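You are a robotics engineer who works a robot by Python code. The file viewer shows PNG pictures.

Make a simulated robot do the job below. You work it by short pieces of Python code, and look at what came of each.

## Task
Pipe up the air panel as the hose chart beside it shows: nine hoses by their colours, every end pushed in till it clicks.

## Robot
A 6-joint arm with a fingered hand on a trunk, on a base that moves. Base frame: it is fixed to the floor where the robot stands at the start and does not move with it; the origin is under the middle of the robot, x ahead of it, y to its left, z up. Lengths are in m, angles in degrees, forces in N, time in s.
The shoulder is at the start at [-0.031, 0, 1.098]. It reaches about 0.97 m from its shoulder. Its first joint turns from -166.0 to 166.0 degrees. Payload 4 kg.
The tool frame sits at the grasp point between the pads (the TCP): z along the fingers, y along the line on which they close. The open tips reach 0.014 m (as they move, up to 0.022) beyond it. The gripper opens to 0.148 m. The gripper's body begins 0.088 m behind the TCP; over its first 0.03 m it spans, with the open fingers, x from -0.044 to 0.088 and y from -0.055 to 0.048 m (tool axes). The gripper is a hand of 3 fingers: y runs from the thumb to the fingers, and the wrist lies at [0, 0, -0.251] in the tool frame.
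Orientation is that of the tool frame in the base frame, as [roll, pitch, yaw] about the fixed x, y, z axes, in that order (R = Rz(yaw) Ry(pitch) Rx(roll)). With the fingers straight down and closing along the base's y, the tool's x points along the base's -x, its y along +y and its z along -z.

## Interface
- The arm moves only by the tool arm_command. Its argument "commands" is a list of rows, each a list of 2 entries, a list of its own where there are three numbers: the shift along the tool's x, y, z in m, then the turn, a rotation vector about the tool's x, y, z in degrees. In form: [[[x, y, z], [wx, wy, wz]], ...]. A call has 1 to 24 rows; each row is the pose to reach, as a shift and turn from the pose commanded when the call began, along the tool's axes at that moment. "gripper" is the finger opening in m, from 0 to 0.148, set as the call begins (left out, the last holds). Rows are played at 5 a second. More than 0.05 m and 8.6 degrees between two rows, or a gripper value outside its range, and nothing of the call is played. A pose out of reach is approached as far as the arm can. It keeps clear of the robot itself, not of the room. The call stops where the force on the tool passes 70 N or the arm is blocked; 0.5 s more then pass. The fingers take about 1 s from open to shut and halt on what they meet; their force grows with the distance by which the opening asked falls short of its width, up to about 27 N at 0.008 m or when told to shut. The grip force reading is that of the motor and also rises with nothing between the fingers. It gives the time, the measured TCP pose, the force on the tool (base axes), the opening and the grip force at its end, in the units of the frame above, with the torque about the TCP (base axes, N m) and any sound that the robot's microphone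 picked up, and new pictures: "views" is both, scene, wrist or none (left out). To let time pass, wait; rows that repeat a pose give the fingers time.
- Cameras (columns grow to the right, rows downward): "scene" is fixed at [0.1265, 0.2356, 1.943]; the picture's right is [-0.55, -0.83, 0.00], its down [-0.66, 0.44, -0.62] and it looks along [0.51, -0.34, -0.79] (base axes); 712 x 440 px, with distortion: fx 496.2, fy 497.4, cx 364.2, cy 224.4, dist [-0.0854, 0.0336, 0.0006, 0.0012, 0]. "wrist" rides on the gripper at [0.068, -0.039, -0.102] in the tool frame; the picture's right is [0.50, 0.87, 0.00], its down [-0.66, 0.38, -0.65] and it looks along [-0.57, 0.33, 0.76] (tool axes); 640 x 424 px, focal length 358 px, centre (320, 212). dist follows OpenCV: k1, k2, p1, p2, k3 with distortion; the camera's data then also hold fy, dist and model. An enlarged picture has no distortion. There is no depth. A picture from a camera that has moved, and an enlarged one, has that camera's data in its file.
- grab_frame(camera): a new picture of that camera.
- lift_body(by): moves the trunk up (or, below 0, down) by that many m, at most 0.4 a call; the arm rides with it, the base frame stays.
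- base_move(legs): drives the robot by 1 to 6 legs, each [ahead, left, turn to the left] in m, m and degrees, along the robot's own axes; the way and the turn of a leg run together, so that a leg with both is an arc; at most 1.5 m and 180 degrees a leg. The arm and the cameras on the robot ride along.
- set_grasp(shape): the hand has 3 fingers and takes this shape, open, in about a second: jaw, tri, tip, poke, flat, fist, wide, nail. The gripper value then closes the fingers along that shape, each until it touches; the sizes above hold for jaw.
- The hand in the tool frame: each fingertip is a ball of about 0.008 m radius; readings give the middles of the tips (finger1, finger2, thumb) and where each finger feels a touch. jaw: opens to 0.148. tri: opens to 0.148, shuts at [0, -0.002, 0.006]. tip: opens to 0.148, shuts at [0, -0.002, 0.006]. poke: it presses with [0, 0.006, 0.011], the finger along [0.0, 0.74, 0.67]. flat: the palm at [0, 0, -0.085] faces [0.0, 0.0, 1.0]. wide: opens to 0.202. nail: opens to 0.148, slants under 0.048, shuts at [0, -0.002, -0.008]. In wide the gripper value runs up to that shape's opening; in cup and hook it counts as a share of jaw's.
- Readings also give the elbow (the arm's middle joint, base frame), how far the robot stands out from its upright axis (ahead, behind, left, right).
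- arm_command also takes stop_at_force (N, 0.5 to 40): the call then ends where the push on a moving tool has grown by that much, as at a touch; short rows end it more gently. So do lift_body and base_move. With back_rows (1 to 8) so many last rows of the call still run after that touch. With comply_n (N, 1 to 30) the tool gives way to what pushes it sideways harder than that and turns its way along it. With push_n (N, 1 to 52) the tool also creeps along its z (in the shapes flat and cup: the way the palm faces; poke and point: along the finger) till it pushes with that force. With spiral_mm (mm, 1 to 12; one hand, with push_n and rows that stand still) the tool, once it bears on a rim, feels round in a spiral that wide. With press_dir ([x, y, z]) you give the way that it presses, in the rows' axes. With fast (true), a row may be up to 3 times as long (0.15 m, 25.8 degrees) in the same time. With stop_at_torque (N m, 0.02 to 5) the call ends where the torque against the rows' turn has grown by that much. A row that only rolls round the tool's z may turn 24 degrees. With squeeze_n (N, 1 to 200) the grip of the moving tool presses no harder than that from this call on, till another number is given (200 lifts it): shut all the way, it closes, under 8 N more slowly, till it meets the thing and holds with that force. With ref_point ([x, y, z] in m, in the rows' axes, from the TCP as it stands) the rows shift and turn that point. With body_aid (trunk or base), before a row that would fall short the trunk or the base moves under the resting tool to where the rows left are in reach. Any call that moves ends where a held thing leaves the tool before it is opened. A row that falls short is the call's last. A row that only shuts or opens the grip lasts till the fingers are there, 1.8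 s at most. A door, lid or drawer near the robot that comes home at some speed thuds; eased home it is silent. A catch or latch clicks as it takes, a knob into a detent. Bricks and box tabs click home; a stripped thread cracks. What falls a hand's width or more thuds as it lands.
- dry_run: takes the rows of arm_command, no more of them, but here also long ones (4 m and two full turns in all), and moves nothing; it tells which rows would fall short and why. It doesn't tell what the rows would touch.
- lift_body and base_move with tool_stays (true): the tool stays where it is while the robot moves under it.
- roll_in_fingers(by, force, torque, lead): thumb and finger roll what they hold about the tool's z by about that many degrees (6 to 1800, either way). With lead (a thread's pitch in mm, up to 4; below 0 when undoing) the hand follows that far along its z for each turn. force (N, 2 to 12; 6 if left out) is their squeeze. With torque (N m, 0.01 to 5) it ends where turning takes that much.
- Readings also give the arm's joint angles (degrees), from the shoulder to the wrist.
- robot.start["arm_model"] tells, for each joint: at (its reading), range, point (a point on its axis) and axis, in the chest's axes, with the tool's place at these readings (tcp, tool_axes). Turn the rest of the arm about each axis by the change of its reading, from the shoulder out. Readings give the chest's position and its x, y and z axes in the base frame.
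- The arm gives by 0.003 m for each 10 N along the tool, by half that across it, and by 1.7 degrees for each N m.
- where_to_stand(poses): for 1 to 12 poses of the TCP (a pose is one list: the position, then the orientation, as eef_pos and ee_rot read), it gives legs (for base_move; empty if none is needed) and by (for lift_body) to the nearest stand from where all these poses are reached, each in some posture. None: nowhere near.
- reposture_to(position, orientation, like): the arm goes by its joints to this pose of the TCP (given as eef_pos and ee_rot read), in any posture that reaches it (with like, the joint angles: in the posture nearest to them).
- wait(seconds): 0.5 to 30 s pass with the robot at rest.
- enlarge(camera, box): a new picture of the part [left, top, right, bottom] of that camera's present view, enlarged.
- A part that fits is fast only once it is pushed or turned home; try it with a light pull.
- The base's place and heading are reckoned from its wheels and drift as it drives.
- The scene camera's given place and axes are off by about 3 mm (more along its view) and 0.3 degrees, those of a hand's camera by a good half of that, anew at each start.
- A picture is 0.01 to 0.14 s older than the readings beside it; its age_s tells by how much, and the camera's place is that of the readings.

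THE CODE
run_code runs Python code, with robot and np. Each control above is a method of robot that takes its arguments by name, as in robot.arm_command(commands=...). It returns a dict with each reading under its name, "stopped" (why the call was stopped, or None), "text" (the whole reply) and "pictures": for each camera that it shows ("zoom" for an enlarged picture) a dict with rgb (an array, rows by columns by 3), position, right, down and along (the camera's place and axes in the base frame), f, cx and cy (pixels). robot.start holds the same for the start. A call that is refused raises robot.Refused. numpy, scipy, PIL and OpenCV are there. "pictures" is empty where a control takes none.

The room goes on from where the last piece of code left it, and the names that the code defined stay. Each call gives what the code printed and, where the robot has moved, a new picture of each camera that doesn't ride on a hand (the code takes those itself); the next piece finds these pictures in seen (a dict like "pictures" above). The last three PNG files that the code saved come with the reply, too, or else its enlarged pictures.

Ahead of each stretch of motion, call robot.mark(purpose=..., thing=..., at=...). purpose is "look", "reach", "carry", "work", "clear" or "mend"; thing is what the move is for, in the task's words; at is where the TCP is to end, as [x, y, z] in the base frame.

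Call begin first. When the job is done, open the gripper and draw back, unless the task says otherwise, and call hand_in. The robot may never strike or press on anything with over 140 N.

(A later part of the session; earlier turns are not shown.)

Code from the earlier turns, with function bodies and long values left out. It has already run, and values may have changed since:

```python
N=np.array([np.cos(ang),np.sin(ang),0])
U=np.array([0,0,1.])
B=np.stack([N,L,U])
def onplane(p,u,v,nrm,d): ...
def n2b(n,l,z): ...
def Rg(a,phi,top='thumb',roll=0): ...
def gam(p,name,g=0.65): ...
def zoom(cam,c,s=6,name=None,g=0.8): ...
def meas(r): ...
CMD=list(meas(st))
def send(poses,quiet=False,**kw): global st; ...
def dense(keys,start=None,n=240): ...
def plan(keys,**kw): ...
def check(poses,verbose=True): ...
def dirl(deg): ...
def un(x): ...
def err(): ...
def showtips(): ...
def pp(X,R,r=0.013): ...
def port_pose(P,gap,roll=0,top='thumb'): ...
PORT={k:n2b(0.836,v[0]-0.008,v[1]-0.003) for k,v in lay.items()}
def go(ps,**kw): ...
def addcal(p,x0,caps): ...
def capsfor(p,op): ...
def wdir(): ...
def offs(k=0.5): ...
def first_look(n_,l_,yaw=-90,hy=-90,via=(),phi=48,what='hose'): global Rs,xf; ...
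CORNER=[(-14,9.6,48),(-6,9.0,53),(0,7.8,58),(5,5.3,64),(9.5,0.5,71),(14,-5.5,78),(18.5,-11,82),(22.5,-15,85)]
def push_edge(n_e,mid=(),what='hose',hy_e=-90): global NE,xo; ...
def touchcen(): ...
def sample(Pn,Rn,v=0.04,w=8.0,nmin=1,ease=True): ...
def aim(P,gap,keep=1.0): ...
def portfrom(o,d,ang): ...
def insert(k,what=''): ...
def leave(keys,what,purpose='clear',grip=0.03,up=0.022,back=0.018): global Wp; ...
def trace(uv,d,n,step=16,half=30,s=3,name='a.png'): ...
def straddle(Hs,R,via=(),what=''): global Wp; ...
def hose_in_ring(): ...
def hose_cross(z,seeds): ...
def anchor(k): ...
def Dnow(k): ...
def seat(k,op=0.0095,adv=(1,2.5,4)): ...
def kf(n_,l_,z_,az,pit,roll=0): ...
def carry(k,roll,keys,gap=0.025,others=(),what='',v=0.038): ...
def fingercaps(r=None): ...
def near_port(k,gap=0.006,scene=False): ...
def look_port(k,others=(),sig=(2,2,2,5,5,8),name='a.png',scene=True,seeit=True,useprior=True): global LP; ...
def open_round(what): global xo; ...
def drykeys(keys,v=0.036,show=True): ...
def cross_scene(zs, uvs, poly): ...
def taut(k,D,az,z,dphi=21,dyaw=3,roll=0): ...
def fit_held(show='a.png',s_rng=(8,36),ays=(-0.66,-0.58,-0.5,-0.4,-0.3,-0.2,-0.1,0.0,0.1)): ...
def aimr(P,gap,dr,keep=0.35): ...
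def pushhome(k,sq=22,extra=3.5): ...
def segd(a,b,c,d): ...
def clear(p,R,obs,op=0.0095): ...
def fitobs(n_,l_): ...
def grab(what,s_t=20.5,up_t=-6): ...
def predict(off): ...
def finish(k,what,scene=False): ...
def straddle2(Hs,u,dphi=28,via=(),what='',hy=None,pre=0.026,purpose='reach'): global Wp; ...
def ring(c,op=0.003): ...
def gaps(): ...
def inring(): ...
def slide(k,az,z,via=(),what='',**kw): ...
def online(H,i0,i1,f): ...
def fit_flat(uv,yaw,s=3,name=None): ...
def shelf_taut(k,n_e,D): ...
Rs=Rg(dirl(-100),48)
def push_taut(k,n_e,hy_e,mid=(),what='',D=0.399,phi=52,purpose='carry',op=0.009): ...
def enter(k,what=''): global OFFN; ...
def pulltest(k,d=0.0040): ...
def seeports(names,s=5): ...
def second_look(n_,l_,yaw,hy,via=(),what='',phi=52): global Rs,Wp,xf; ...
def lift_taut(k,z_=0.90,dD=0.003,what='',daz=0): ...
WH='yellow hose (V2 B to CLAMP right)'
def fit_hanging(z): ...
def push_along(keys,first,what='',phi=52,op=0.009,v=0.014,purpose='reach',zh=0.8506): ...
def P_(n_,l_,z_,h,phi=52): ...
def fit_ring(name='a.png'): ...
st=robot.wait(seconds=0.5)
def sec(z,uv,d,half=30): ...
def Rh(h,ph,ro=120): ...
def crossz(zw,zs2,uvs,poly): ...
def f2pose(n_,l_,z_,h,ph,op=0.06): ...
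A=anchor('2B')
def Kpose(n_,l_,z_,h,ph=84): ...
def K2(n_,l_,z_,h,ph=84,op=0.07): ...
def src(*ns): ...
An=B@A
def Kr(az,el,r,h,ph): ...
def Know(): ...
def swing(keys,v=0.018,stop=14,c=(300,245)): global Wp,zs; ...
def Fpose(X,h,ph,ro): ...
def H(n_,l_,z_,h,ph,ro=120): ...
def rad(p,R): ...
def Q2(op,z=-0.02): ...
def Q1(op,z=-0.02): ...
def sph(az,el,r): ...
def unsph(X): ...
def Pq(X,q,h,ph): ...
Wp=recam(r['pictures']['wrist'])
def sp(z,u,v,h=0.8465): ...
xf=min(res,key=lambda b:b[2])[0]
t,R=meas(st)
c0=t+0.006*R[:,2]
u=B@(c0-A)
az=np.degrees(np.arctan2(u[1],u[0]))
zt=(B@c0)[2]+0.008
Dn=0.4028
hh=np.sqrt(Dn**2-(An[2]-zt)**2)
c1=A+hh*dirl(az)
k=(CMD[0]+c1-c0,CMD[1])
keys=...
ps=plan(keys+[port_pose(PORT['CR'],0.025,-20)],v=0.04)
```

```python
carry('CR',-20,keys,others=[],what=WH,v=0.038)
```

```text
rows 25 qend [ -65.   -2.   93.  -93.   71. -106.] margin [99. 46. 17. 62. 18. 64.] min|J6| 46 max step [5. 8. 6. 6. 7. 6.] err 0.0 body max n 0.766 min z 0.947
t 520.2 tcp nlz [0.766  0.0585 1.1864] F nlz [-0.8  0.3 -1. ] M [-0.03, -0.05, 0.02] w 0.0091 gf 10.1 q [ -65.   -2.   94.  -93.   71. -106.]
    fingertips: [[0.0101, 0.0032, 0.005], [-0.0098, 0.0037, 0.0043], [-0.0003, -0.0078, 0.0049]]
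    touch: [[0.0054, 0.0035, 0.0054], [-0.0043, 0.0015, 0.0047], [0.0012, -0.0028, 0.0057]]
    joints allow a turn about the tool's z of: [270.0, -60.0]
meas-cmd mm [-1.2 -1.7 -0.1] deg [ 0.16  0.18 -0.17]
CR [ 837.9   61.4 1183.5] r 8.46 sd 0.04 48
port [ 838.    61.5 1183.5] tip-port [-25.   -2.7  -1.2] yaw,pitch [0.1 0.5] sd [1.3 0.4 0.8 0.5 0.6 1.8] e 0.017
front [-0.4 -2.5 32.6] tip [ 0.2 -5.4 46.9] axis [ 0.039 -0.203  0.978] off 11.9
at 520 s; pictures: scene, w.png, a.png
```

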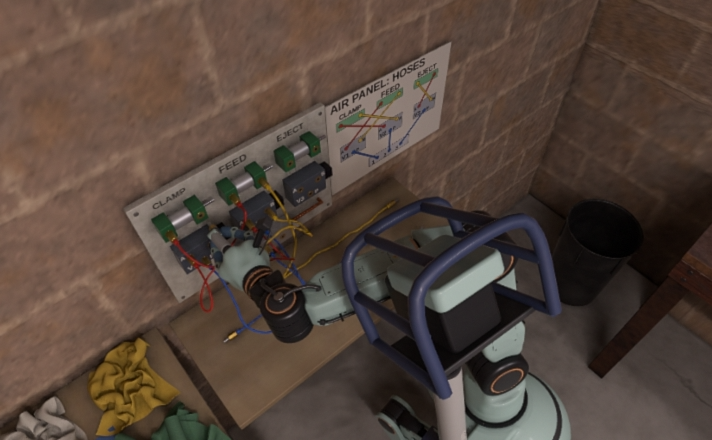

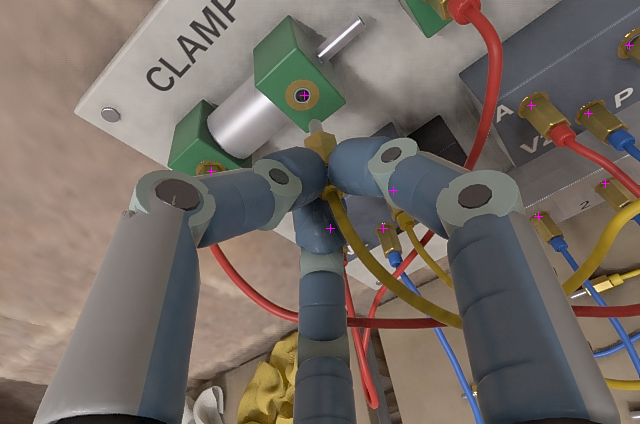

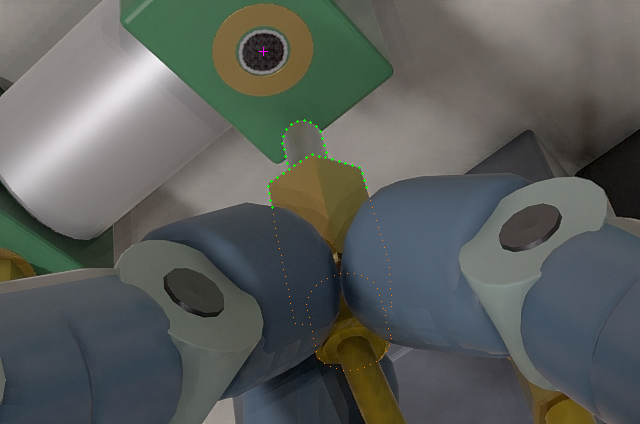

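```python
finish('CR',WH,scene=True)
```

```text
port [ 838.    61.5 1183.5] tip-port [-25.3  -2.8  -1. ] yaw,pitch [0.2 0.4] sd [0.3 0.1 0.2 0.5 0.5 1.6] e 0.013
front [-0.2 -2.6 32.2] tip [ 0.3 -5.5 46.5] axis [ 0.037 -0.201  0.979] off 11.8
meas-cmd mm [-0.1 -5.3 -0.4] deg [ 0.55  0.18 -0.38] w 0.0091 gf 10.1 F [0.0, 0.2, -0.3]
CR [ 838.    58.8 1182.5] r 8.48 sd 0.05 41
port [ 837.9   58.8 1182.6] tip-port [-5.8 -2.2  0.7] yaw,pitch [-0.2 -0.3] sd [0.3 0.1 0.2 0.5 0.6 1.6] e 0.027
front [-0.1 -2.7 31.9] tip [ 0.4 -5.6 46.2] axis [ 0.036 -0.197  0.98 ] off 11.5
entered: tip [3.8 2.6 3.3] F [-2.2  0.1 -0.4] None
t 525.3 tcp nlz [0.8052 0.0604 1.1876] F nlz [-24.1  -0.9  -0.3] M [0.0, 0.15, -0.16] w 0.0084 gf 21.8 q [ -59.    1.   88.  -92.   66. -108.]
    fingertips: [[0.0076, 0.0023, 0.0034], [-0.0077, 0.0032, 0.0037], [-0.0005, -0.0063, 0.0029]]
    touch: [[0.0071, 0.0046, 0.012], [-0.0045, 0.0055, 0.0117], [0.0007, -0.0012, 0.0045]]
    joints allow a turn about the tool's z of: [280.0, -60.0]
    heard: snap
tip [13.7  1.6  1. ]
pull: F [3.9 2.3 2.4] tip [14.1  0.   1.1] None
True ['1P', 'M1', '2P', 'M2', 'FL', '1A', '2A', 'CL', '1B', 'FR', '2B', 'CR']
at 526 s; pictures: scene, b.png, a.png
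```

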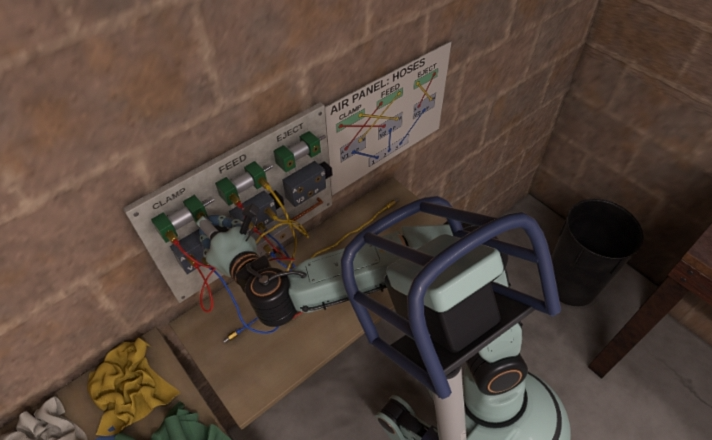

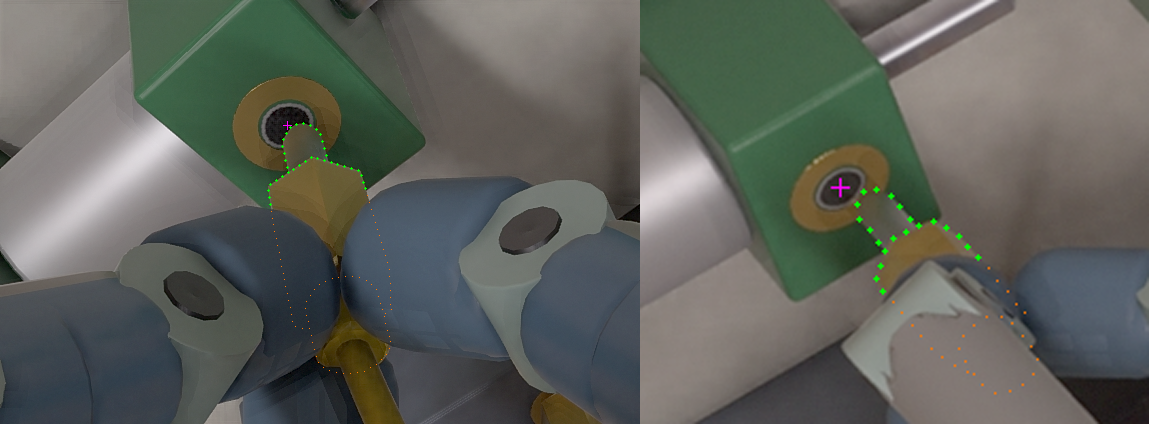

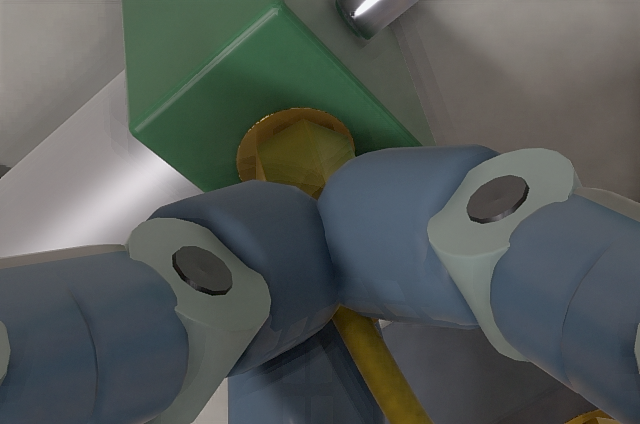

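```python
def G(n_,l_,z_,h,ph,ro=0): return (n2b(n_,l_,z_),Rg(dirl(h),ph,'thumb',ro))
keys=[G(0.745,0.035,1.245,6,18,-16),G(0.715,-0.10,1.245,0,26,-8),G(0.715,-0.25,1.14,-36,42,0)]
leave(keys,WH,up=0.02,back=0.02)
zs=zoom('scene',(265,245),3,'a.png',0.7)
```

```text
rows 15 qend [ -37.  -24.  100.  -55.   82. -101.] margin [96. 58. 47. 71. 33. 53.] min|J6| 66 max step [5. 5. 3. 6. 3. 5.] err 0.0 body max n 0.725 min z 1.155
NOT SENT would fall short: row 5, 6, 7, 8, 9, 10, 11, 12 (row 5: the arm would meet the robot's body; short by 0.031 m and 3.0 degrees; another posture of the arm reaches the last pose; with body_aid the robot looks for a place from which the rows are in reach)
at 526 s; pictures: scene, a.png
```

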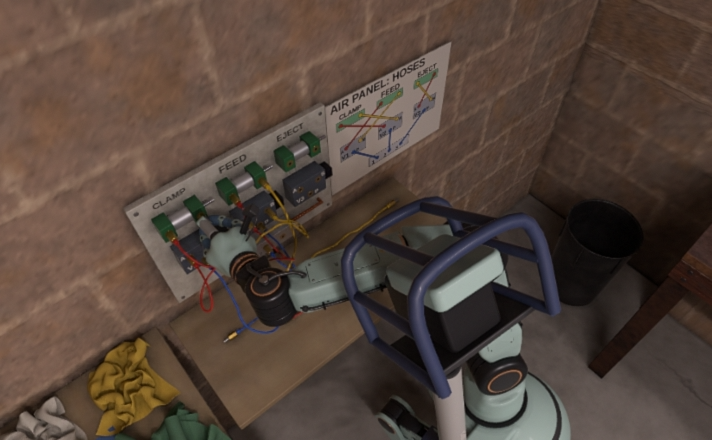

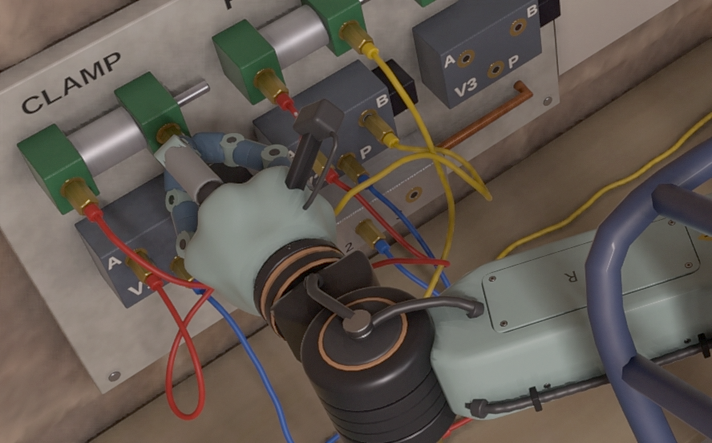

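```python
for keys in ([G(0.755,0.035,1.24,12,12,-16),G(0.725,-0.07,1.25,16,12,-10),G(0.71,-0.19,1.215,-6,16,-4),G(0.725,-0.27,1.11,-42,36,0)],
             [G(0.755,0.035,1.235,16,8,-16),G(0.725,-0.07,1.245,18,8,-10),G(0.71,-0.19,1.21,-4,10,-4),G(0.725,-0.27,1.11,-42,34,0)]):
    k1=(CMD[0]-0.02*N+0.02*wdir(),CMD[1])
    if drykeys([k1]+keys): break
leave(keys,WH,up=0.02,back=0.02)
zs=zoom('scene',(265,245),3,'a.png',0.7)
```

```text
17 [-35. -23. 107. -62.  80. -90.] minJ1 -65 maxJ6 80 every row is in reach
rows 18 qend [-35. -23. 107. -62.  80. -90.] margin [99. 48. 33. 71. 35. 54.] min|J6| 49 max step [4. 8. 5. 4. 7. 4.] err 0.0 body max n 0.725 min z 1.123
t 531.5 tcp nlz [ 0.7226 -0.2722  1.1096] F nlz [ 0.4 -0.6 -0.5] M [0.0, 0.02, 0.01] w 0.0313 gf 0.1 q [-34. -23. 107. -62.  80. -90.]
    fingertips: [[0.0205, 0.0121, 0.0066], [-0.0198, 0.0126, 0.0054], [0.0001, -0.0231, 0.0054]]
    joints allow a turn about the tool's z of: [260.0, -80.0]
meas-cmd mm [-2.4 -2.2 -0.4] deg [ 0.63  0.1  -0.43]
at 532 s; pictures: scene, w.png, a.png
```

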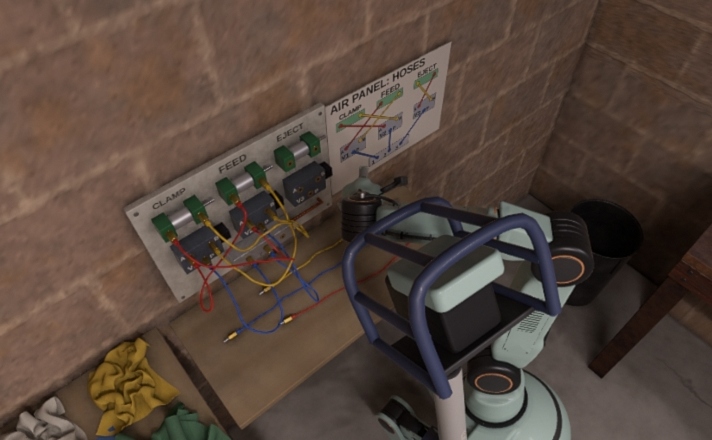

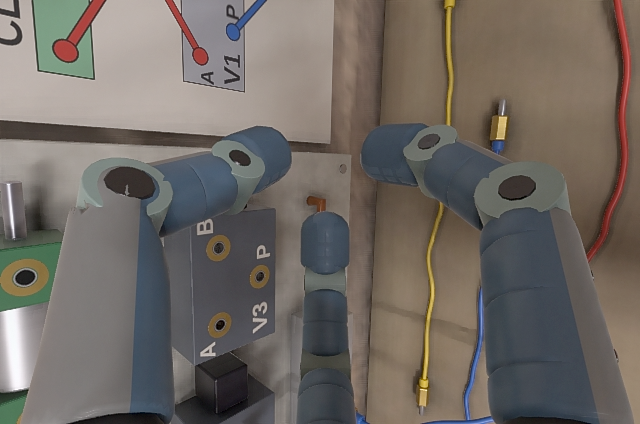

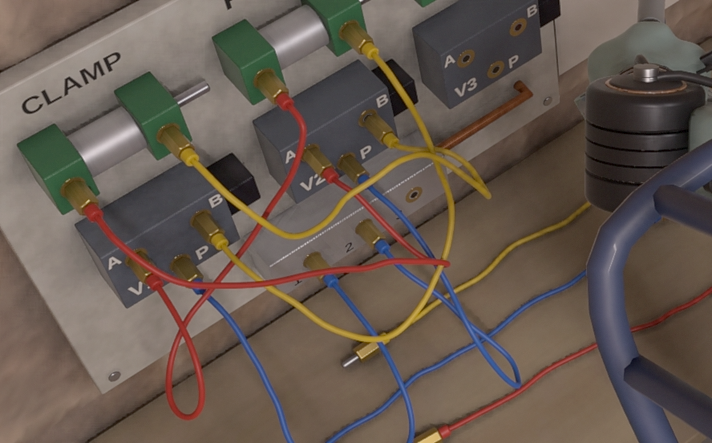

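```python
xb=fit_flat((499,116),-90,3,'b.png')
WH='blue hose (manifold 3 to V3 P)'
first_look(xb[0],xb[1],yaw=xb[3],hy=-74,phi=52,what=WH)
```

```text
10.4 [ 752.2 -326.6  846.5  -91.5    0.     7.3] 0.039
rows 8 qend [-20.   1. 108. -45.  72. -61.] margin [130.  61.  38. 102.  35.  82.] min|J6| 72 max step [2. 4. 1. 3. 2. 6.] err 0.0 body max n 0.78 min z 0.927
t 533.6 tcp nlz [ 0.7463 -0.269   0.8863] F nlz [ 0.5 -0.8  0.3] M [-0.02, 0.0, -0.01] w 0.0124 gf 0.1 q [-20.   1. 108. -44.  72. -61.]
    fingertips: [[0.0123, 0.0065, 0.0058], [-0.0124, 0.0066, 0.0059], [0.0005, -0.0137, 0.0056]]
    joints allow a turn about the tool's z of: [230.0, -110.0]
meas-cmd mm [-2.4  1.3 -0.6] deg [ 0.58  0.16 -0.24]
9.6 [ 755.9 -327.   846.5  -91.9   -0.    30.6] 0.028
at 534 s; pictures: scene, b.png, w.png, a.png
```

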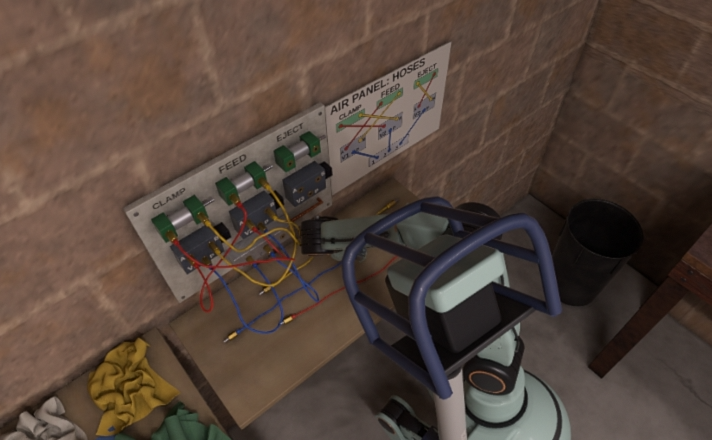

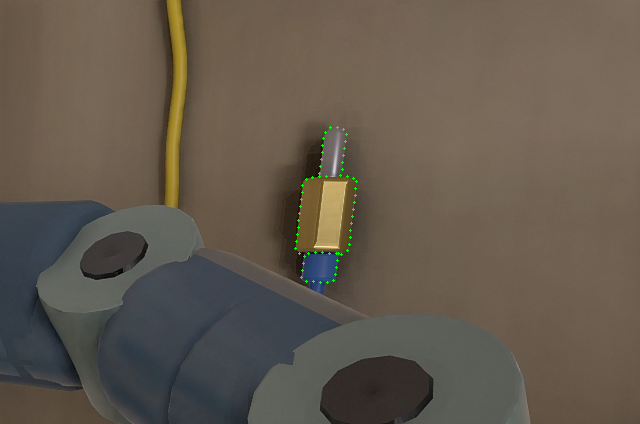

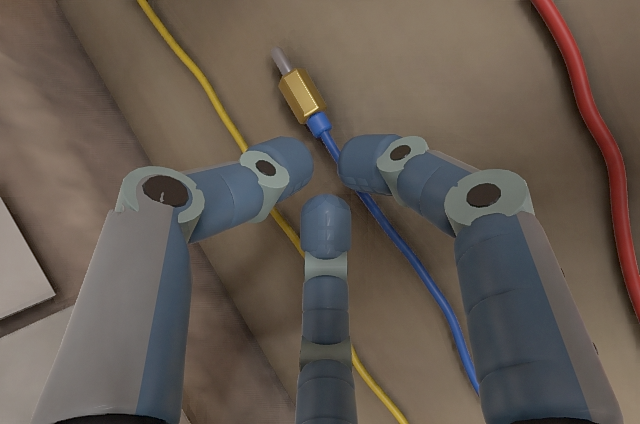

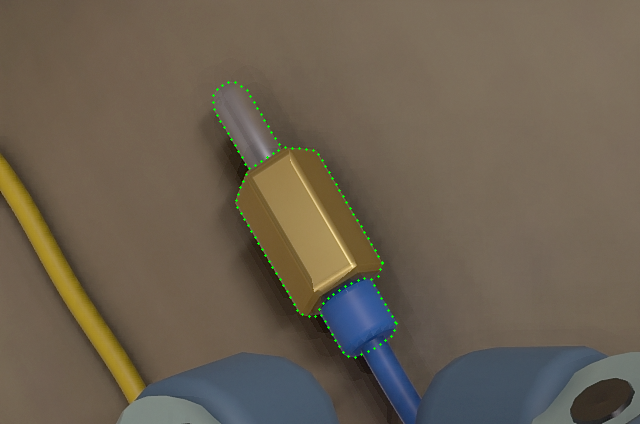

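```python
print(CORNER)
ob=fitobs(0.694,-0.452)+fitobs(0.810,-0.470)
for l_,h in [(-0.38,-82),(-0.43,-87),(-0.47,-90),(-0.51,-90)]:
    print(clear(*pp(n2b(0.751,l_,0.8503),Rg(dirl(h),48),0.0131),ob))
z=push_edge(0.748,mid=[(0.754,-0.38,-82),(0.750,-0.46,-90)],what=WH)
```

```text
[(-14, 9.6, 48), (-6, 9.0, 53), (0, 7.8, 58), (5, 5.3, 64), (9.5, 0.5, 71), (14, -5.5, 78), (18.5, -11, 82), (22.5, -15, 85)]
[np.float64(49.1), np.float64(18.2), np.float64(62.6), np.float64(25.7)]
[np.float64(20.9), np.float64(19.1), np.float64(33.5), np.float64(22.7)]
[np.float64(12.8), np.float64(19.9), np.float64(17.2), np.float64(21.3)]
[np.float64(16.7), np.float64(37.7), np.float64(14.0), np.float64(26.9)]
rows 22 qend [  38.   13.   93.    5.   60. -125.] margin [126.  85.  35. 115.  43.  47.] min|J6| 52 max step [ 4.  2.  3. 11.  3. 11.] err 0.0 body max n 0.806 min z 0.892
t 538.4 tcp nlz [ 0.7437 -0.5631  0.829 ] F nlz [-0.2 -2.   2. ] M [0.04, 0.01, 0.01] w 0.0103 gf 0.0 q [  39.   13.   94.    6.   60. -125.]
    fingertips: [[0.0123, 0.0094, 0.0067], [-0.0117, 0.0095, 0.0073], [-0.0003, -0.0137, 0.0061]]
    touch: [[0.0297, 0.0271, -0.0137], [-0.0289, 0.0268, -0.0139], -]
    joints allow a turn about the tool's z of: [290.0, -40.0]
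tips nlz mm [[731.5, -554.2, 821.6], [755.5, -554.3, 821.0], [743.9, -577.3, 824.0]]
meas-cmd mm [-5.2  0.3 -2.5] deg [ 0.6  -0.2  -0.33]
at 538 s; pictures: scene, b.png
```

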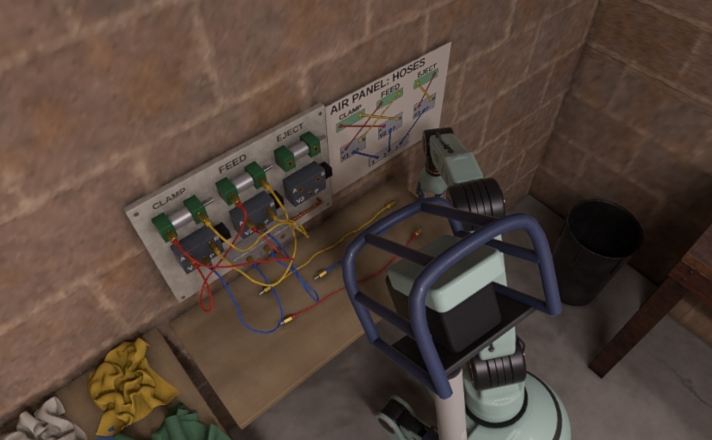

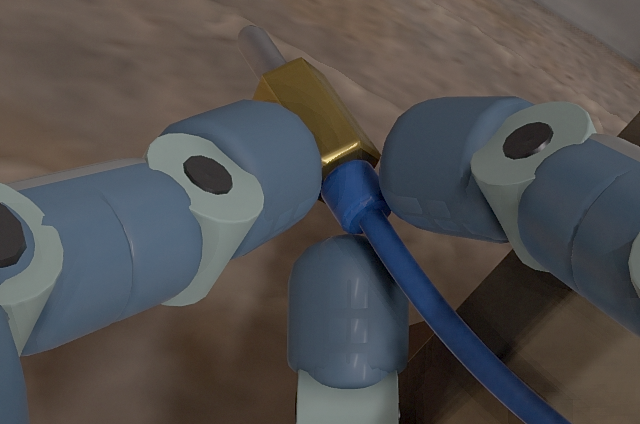

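```python
open_round(WH)
```

```text
t 539.1 tcp nlz [ 0.7467 -0.5646  0.826 ] F nlz [ 1.5 -1.3  0.2] M [0.05, 0.0, 0.05] w 0.0222 gf 0.0 q [  40.   15.   92.    8.   62. -128.]
    fingertips: [[0.018, 0.0103, 0.0054], [-0.0156, 0.0094, 0.0063], [0.0003, -0.0194, 0.0058]]
    touch: [[0.0352, 0.0299, -0.0148], -, -]
    joints allow a turn about the tool's z of: [300.0, -40.0]
meas-cmd mm [-3.9  0.4 -3.1] deg [ 0.2  -0.   -0.24]
grid 3.17 [ 746.4 -577.2  795.8  -91.5  -51.    -9. ] [0.3 0.2 0.7 0.7 0.6 1.8] 0.034
tips (s,side,up) mm [[33.1, -18.2, -1.9], [32.3, 15.5, -2.3], [15.1, 0.2, 21.2]]
s20 (n,x,z) [746.7  30.2 -28.7]
at 539 s; pictures: scene, a.png
```

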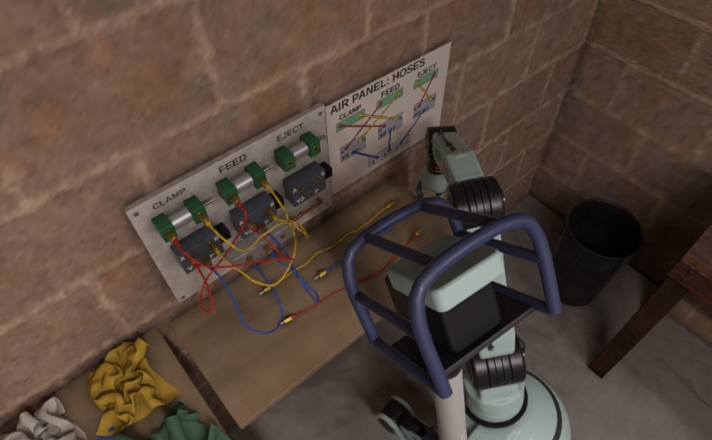

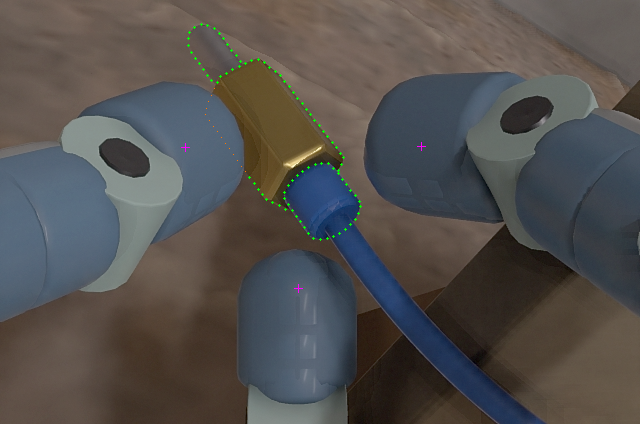

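```python
x=grab(WH,s_t=21.0,up_t=-5.8)
```

```text
shift nlz [  1.2  -4.5 -11.4]
t 541.3 tcp nlz [ 0.7482 -0.571   0.8132] F nlz [-0.   0.4  1. ] M [-0.04, 0.01, -0.03] w 0.0109 gf 9.9 q [  40.   16.   92.    8.   60. -128.]
    mean force: [0.2, 0.14, 0.16]
    fingertips: [[0.0112, 0.0057, 0.0053], [-0.0112, 0.0057, 0.0055], [-0.0006, -0.0136, 0.0049]]
    touch: [[0.0069, 0.0038, 0.0038], [-0.0058, 0.0043, 0.005], [-0.0017, -0.0073, 0.0076]]
    joints allow a turn about the tool's z of: [300.0, -40.0]
t 542.6 tcp nlz [ 0.7273 -0.5703  0.885 ] F nlz [ 0.2 -0.5  0.1] M [0.0, 0.0, 0.02] w 0.0114 gf 10.4 q [  39.    8.   93.    1.   64. -123.]
    fingertips: [[0.0105, 0.0046, 0.0049], [-0.0101, 0.0052, 0.005], [0.0005, -0.0105, 0.0043]]
    touch: [[0.0063, 0.0028, 0.0044], [-0.0056, 0.0032, 0.0049], [0.0002, -0.0086, 0.0062]]
    joints allow a turn about the tool's z of: [290.0, -50.0]
centre [-0.0007  0.0002  0.005 ]
grid 2.01 [ 729.  -578.5  867.7  -90.8  -58.9   32.4] [0.4 0.2 0.7 0.8 0.5 4.5] 0.055
front [-1.8 -5.2 18.4] tip [ -1.7 -10.6  31.9] axis [ 0.005 -0.368  0.93 ] off 21.6
at 543 s; pictures: scene, a.png
```

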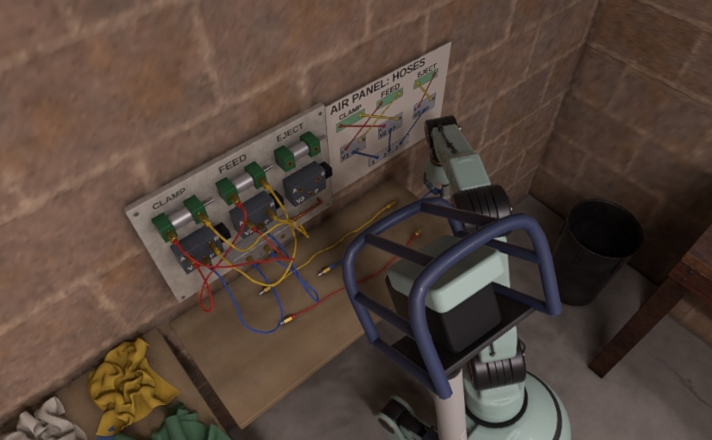

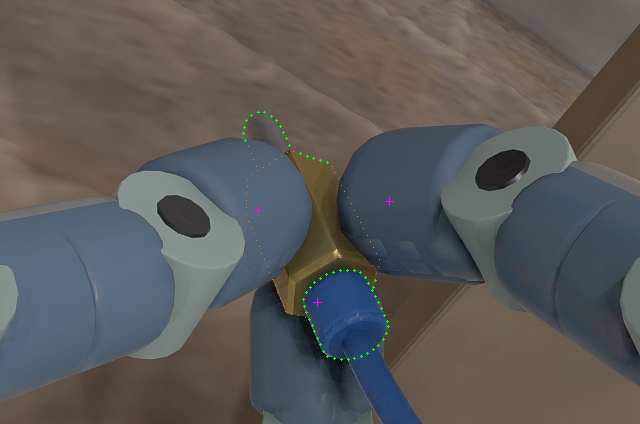

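```python
predict(16)
for keys in ([kf(0.725,-0.555,1.08,-84,-42,0),kf(0.725,-0.50,1.295,-66,-22,0),kf(0.715,-0.36,1.19,-40,-10,0),kf(0.725,-0.22,1.04,-8,-2,0),kf(0.765,-0.135,0.982,2,0,0)],):
  for roll in (30,15,0,-15):
    print(roll,drykeys(keys+[port_pose(PORT['M3'],0.025,roll),port_pose(PORT['M3'],-0.02,roll)],v=0.042))
```

```text
29 [ -26.  -10.  134. -144.   40.    1.] minJ1 -34 maxJ6 87 every row is in reach
30 True
27 [ -29.   -9.  132. -133.   42.  -22.] minJ1 -35 maxJ6 87 every row is in reach
15 True
26 [ -32.   -8.  130. -124.   46.  -43.] minJ1 -36 maxJ6 87 every row is in reach
0 True
27 [ -35.   -6.  129. -118.   51.  -61.] minJ1 -39 maxJ6 87 every row is in reach
-15 True
at 543 s; pictures: scene
```

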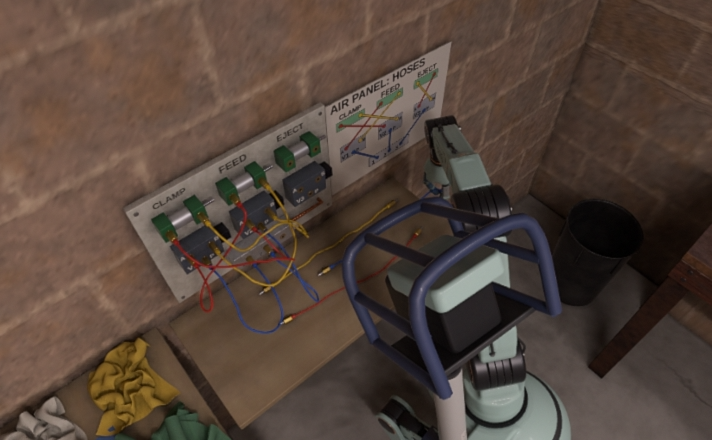

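```python
keys=[kf(0.725,-0.555,1.08,-84,-42,0),kf(0.725,-0.50,1.295,-66,-22,0),kf(0.715,-0.36,1.19,-40,-10,-3),kf(0.725,-0.22,1.04,-8,-2,-8),kf(0.765,-0.135,0.982,2,0,-13)]
carry('M3',-15,keys,others=[],what=WH,v=0.040)
zs=zoom('scene',(370,240),3,'b.png',0.7)
```

```text
rows 26 qend [ -40.  -10.  135. -115.   56.  -62.] margin [124.  47.   6.  46.  28.  40.] min|J6| 48 max step [ 9.  7. 13.  8.  7.  7.] err 0.0 body max n 0.786 min z 0.948
t 548.9 tcp nlz [ 0.7758 -0.1071  0.9698] F nlz [ 0.3  0.5 -0.3] M [0.04, -0.01, 0.04] w 0.0123 gf 9.8 q [ -41.  -11.  135. -114.   56.  -62.]
    fingertips: [[0.0099, 0.0057, 0.0051], [-0.0081, 0.0051, 0.0051], [0.0005, -0.0105, 0.0043]]
    touch: [[0.0044, 0.0036, 0.0041], [-0.0051, 0.0031, 0.0042], [-0.0003, -0.0078, 0.005]]
    joints allow a turn about the tool's z of: [230.0, -110.0]
meas-cmd mm [-2.7  0.5  0.4] deg [ 0.63  0.24 -0.31]
M3 [ 837.3 -105.3  968.2] r 8.47 sd 0.04 48
port [ 837.7 -105.2  968. ] tip-port [-27.6  -0.5   0.6] yaw,pitch [0.  1.1] sd [0.6 0.2 0.4 0.4 0.6 2.7] e 0.053
front [-1.8 -4.5 19.3] tip [-1.7 -8.9 33.2] axis [ 0.003 -0.299  0.954] off 17.4
at 549 s; pictures: scene, w.png, a.png, b.png
```

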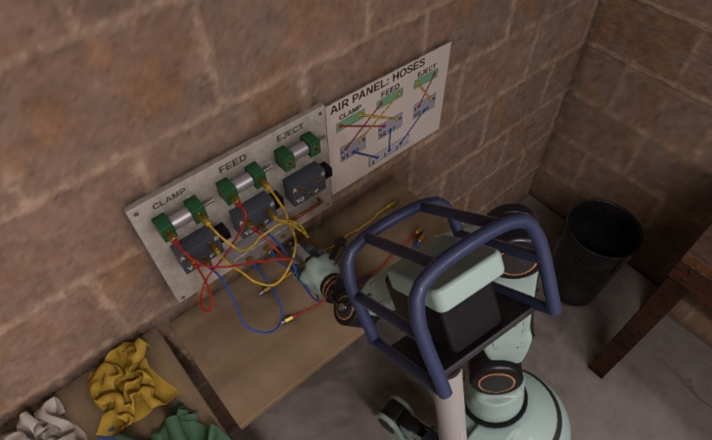

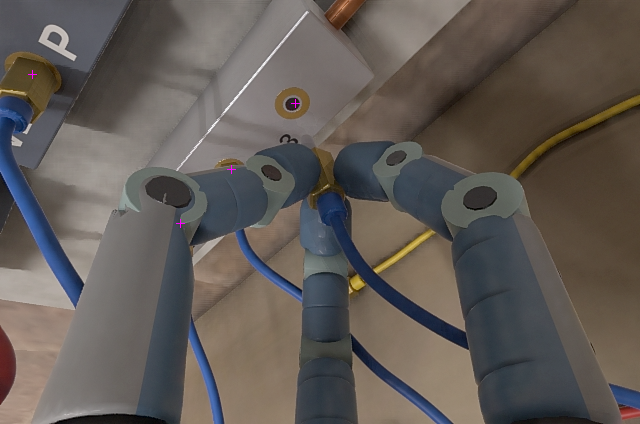

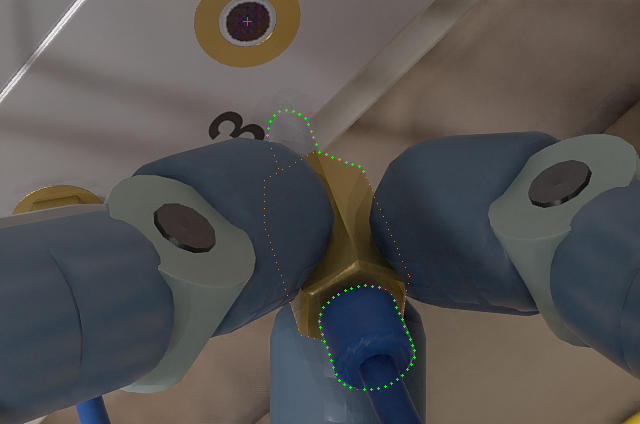

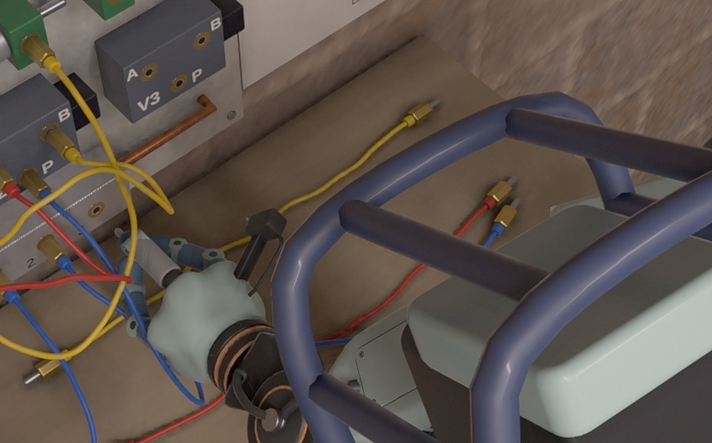

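```python
finish('M3',WH,scene=False)
```

```text
port [ 837.7 -105.2  968. ] tip-port [-27.5  -0.4   0.5] yaw,pitch [0.  1.2] sd [0.6 0.2 0.4 0.4 0.6 2.6] e 0.054
front [-1.8 -4.5 19.4] tip [-1.8 -8.9 33.3] axis [ 0.004 -0.3    0.954] off 17.4
meas-cmd mm [-0.8  0.2  0.1] deg [ 0.32  0.05 -0.13] w 0.012 gf 10.5 F [-0.1, -0.5, 0.6]
M3 [ 837.7 -105.3  968.3] r 8.45 sd 0.12 39
port [ 837.9 -105.3  968.2] tip-port [-6.   0.1 -0.7] yaw,pitch [ 0.  -1.7] sd [0.5 0.2 0.4 0.3 0.4 2.6] e 0.046
front [-1.8 -4.5 19.5] tip [-1.9 -8.4 33.5] axis [-0.001 -0.269  0.963] off 15.6
entered: tip [ 3.3 -1.4  1. ] F [-2.4  1.1 -0.4] None
t 554.1 tcp nlz [ 0.8191 -0.1072  0.969 ] F nlz [-20.2   1.4   1.8] M [0.03, 0.0, 0.01] w 0.0127 gf 22.5 q [ -35.   -6.  129. -118.   52.  -61.]
    fingertips: [[0.0092, 0.0055, 0.0048], [-0.0094, 0.0057, 0.0047], [-0.0003, -0.0083, 0.0019]]
    touch: [[0.0056, 0.0038, 0.0034], [-0.0045, 0.004, 0.0036], [0.0004, -0.008, 0.0049]]
    joints allow a turn about the tool's z of: [230.0, -110.0]
    heard: snap
tip [15.8 -0.6 -0.7]
pull: F [7.  3.5 0.4] tip [14.3 -1.1  0.4] None
True ['1P', 'M1', '2P', 'M2', 'FL', '1A', '2A', 'CL', '1B', 'FR', '2B', 'CR', 'M3']
at 555 s; pictures: scene, b.png, a.png
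```

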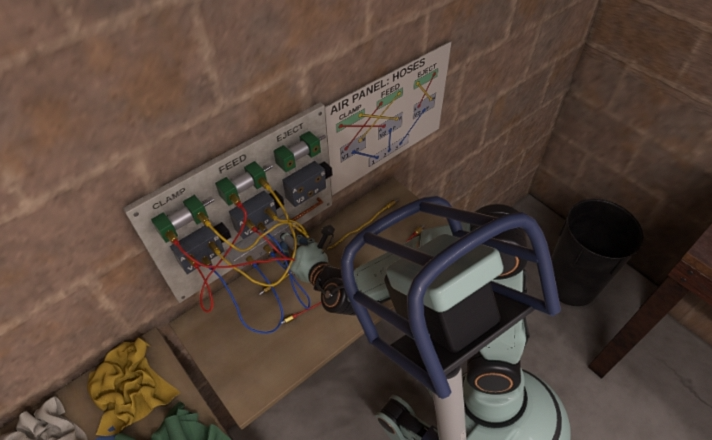

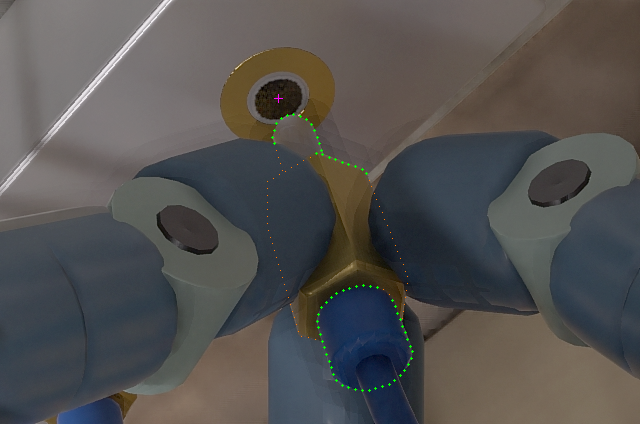

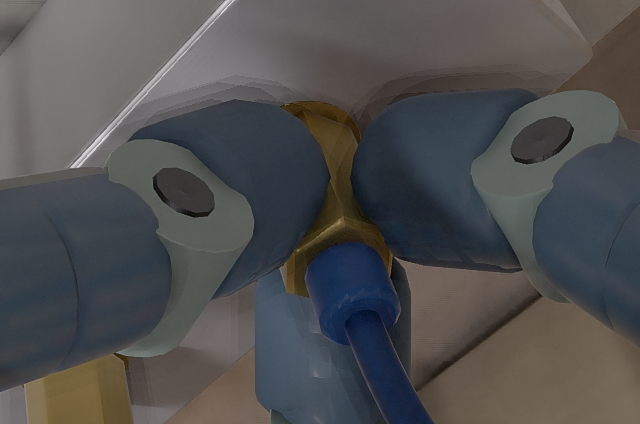

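```python
print('tail',sp(zs,510,208),sp(zs,497,230),'red',sp(zs,503,186),'pigtail',[np.round(B@onplane(zs,172,212,U,z_)*1000) for z_ in (1.02,1.05,1.08)])
keys=[G(0.762,-0.15,0.995,-4,22,-12),G(0.725,-0.25,0.995,-46,36,-5),G(0.70,-0.335,0.955,-88,50,0)]
k1=(CMD[0]-0.02*N+0.02*wdir(),CMD[1])
if drykeys([k1]+keys): leave(keys,WH,up=0.02,back=0.02)
zs=zoom('scene',(330,255),3,'a.png',0.7)
```

```text
tail [ 673.6 -441.3  846.5] [ 663.5 -414.3  846.5] red [ 696.4 -454.6  846.5] pigtail [array([ 758., -129., 1020.]), array([ 738., -118., 1050.]), array([ 719., -107., 1080.])]
16 [-14.  -7. 107. -42.  83. -61.] minJ1 -40 maxJ6 83 every row is in reach
rows 17 qend [-14.  -7. 107. -42.  83. -61.] margin [124.  64.  13.  46.  32.  93.] min|J6| 52 max step [4. 5. 3. 9. 5. 6.] err 0.0 body max n 0.749 min z 0.947
t 560.2 tcp nlz [ 0.6969 -0.3363  0.9539] F nlz [ 1.3  0.3 -0.8] M [0.02, 0.0, 0.02] w 0.0306 gf 0.0 q [-14.  -7. 107. -41.  83. -62.]
    fingertips: [[0.0196, 0.0113, 0.0066], [-0.0202, 0.0114, 0.0067], [-0.0006, -0.0249, 0.0061]]
    joints allow a turn about the tool's z of: [230.0, -110.0]
meas-cmd mm [-3.1 -1.3 -1.1] deg [ 0.69  0.22 -0.44]
at 560 s; pictures: scene, w.png, a.png
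```

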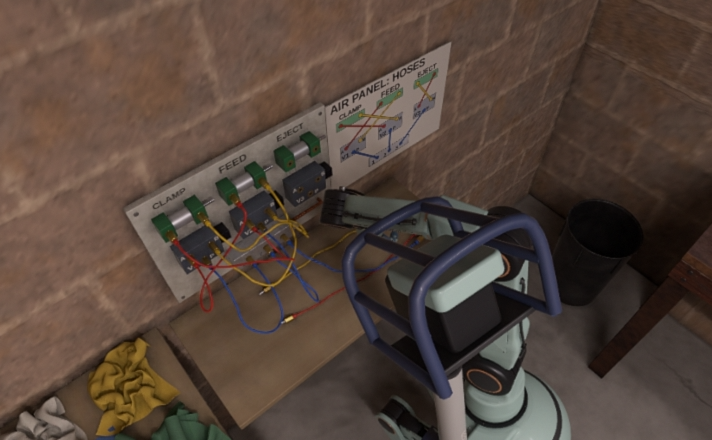

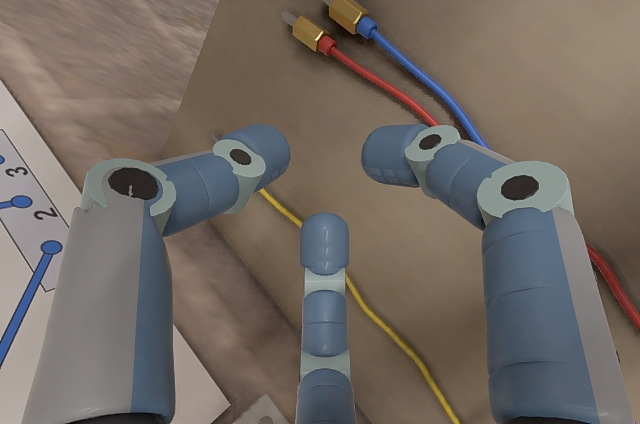

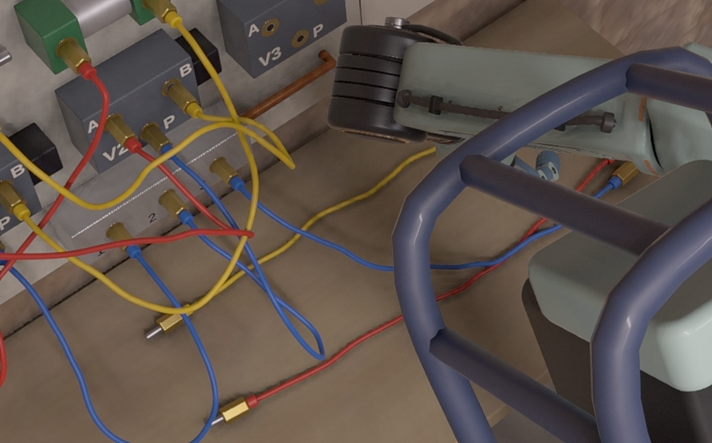

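```python
for nm,uvs in [('blue',[(335,5),(357,22),(370,30),(410,63),(450,103),(480,140)]),('red',[(298,25),(318,40),(332,50),(370,77),(405,98),(435,122)])]:
    print(nm,[np.round(B@onplane(Wp,*u,U,0.8465 if i<3 else 0.843)*1000)[:2].tolist() for i,u in enumerate(uvs)])
for n_ in (0.64,0.65,0.66,0.67): print(n_,shelf_taut('M3',n_,0.399))
```

```text
blue [[669.0, -437.0], [668.0, -418.0], [666.0, -408.0], [666.0, -377.0], [667.0, -344.0], [671.0, -318.0]]
red [[693.0, -454.0], [691.0, -435.0], [690.0, -423.0], [687.0, -392.0], [682.0, -366.0], [680.0, -343.0]]
0.64 -0.44452203114546246
0.65 -0.44919488144476105
0.66 -0.4535229239010342
0.67 -0.4575186935808264
at 560 s; pictures: none, as the robot has not moved
```

```python
second_look(670,-438,-87,-96,what=WH)
```

```text
rows 5 qend [ -5.  -7. 117. -40.  73. -56.] margin [150.  77.  30. 123.  32. 110.] min|J6| 73 max step [3. 0. 3. 1. 3. 2.] err 0.0 body max n 0.748 min z 0.928
t 561.6 tcp nlz [ 0.6657 -0.3832  0.8866] F nlz [-0.5  0.6  0. ] M [-0.02, -0.01, -0.03] w 0.0138 gf 1.7 q [ -5.  -7. 117. -39.  73. -56.]
    fingertips: [[0.0118, 0.0069, 0.0056], [-0.0102, 0.0063, 0.0058], [0.0003, -0.0135, 0.0046]]
    joints allow a turn about the tool's z of: [220.0, -110.0]
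meas-cmd mm [-3.4 -0.1 -2. ] deg [ 0.54  0.34 -0.34]
5.9 [ 667.9 -439.2  846.2  -85.7   -0.1   15.3] 0.026
at 562 s; pictures: scene, w.png, a.png
```

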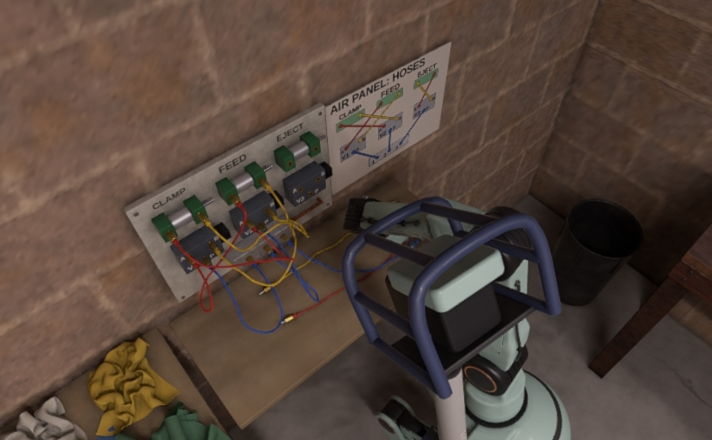

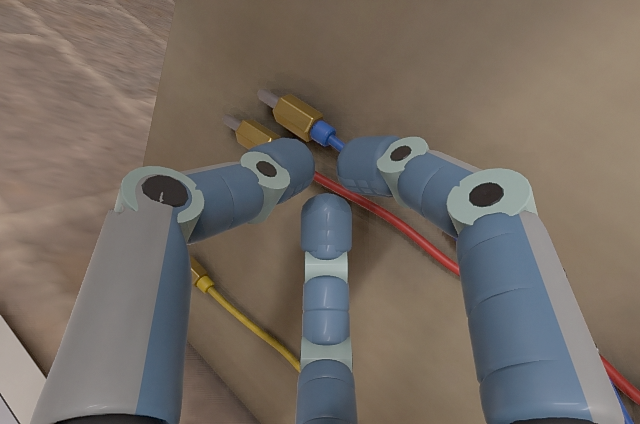

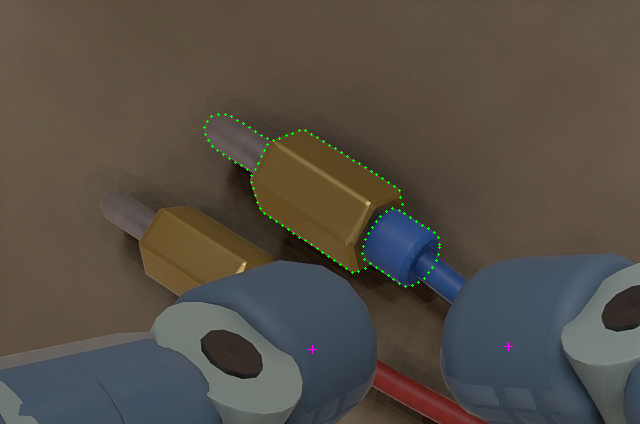

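```python
def push2(k,keys,what='',op=0.009,v=0.014,purpose='reach',zh=0.8506,phi0=52):
    off=offs(0.4)+0.0003*U
    def P_(X,R): p,R=pp(X,R,0.0131);return (p-off,R)
    c,a,_=un(xf);hy=np.degrees(np.arctan2(*(B@Rs[:,2])[1::-1]));R1=Rg(dirl(hy),phi0)
    X0=c-0.043*a;X0[2]=zh;X1=c-0.026*a;X1[2]=zh
    ps=plan([P_(X0+0.008*U-0.004*a,R1),P_(X0,R1)],v=0.02,ease=False)+[P_(X1,R1)]
    ps+=sample(*dense([P_(n2b(n_,l_,z_),Rg(dirl(h),ph)) for n_,l_,z_,h,ph in keys],start=ps[-1]),v=v,w=6);check(ps)
    p,R=ps[-1];print('D end',np.linalg.norm(p+off+0.006*R[:,2]-anchor(k)),'lowest',min(min(a_[2],b_[2])-r_ for a_,b_,r_ in capsfor(dict(tcp=(p+off,R)),op)))
    robot.mark(purpose=purpose,thing=what,at=ps[-1][0].tolist())
    r=go(ps,gripper=op,squeeze_n=10,views='wrist')
    if r is None: return
    gam(r['pictures']['wrist'],'w.png',0.7);showtips();print(err(),'D',Dnow(k))
    return fit_ring()
x=push2('M3',[(0.662,-0.428,0.8506,-101,49),(0.653,-0.4505,0.8508,-109,39)],what=WH)
```

```text
rows 8 qend [  2.   3. 117. -47.  77. -43.] margin [159.  77.  27. 117.  38. 115.] min|J6| 66 max step [3. 3. 2. 2. 4. 4.] err 0.0 body max n 0.773 min z 0.878
D end 0.3982785338580063 lowest 0.841662464179487
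t 563.5 tcp nlz [ 0.6511 -0.4479  0.8602] F nlz [0.3 0.9 1.2] M [0.02, -0.06, 0.02] w 0.0096 gf 0.0 q [  2.   3. 117. -46.  77. -44.]
    fingertips: [[0.0108, 0.006, 0.006], [-0.0123, 0.0069, 0.007], [0.0001, -0.0123, 0.0064]]
    touch: [[0.0043, 0.0054, 0.0077], [-0.0058, 0.0057, 0.008], -]
    joints allow a turn about the tool's z of: [210.0, -120.0]
tips nlz mm [[640.6, -445.1, 851.8], [662.3, -452.9, 850.3], [646.8, -460.0, 865.6]]
meas-cmd mm [-3.4  2.   0. ] deg [ 0.6   0.21 -0.24] D 0.3971391646534412
grid 1.51 [ 643.8 -474.8  846.3 -110.   -10.6   23.1] [0.3 0.8 0.9 0.6 0.7 3.2] 0.036
tips (s,side,up) mm [[27.3, -13.2, 0.5], [27.1, 9.9, -1.0], [18.3, -2.2, 16.2]]
front [-2.1 -7.  30.2] tip [ -1.9 -14.   43. ] axis [ 0.011 -0.483  0.876] off 28.9
at 564 s; pictures: scene, w.png, a.png
```

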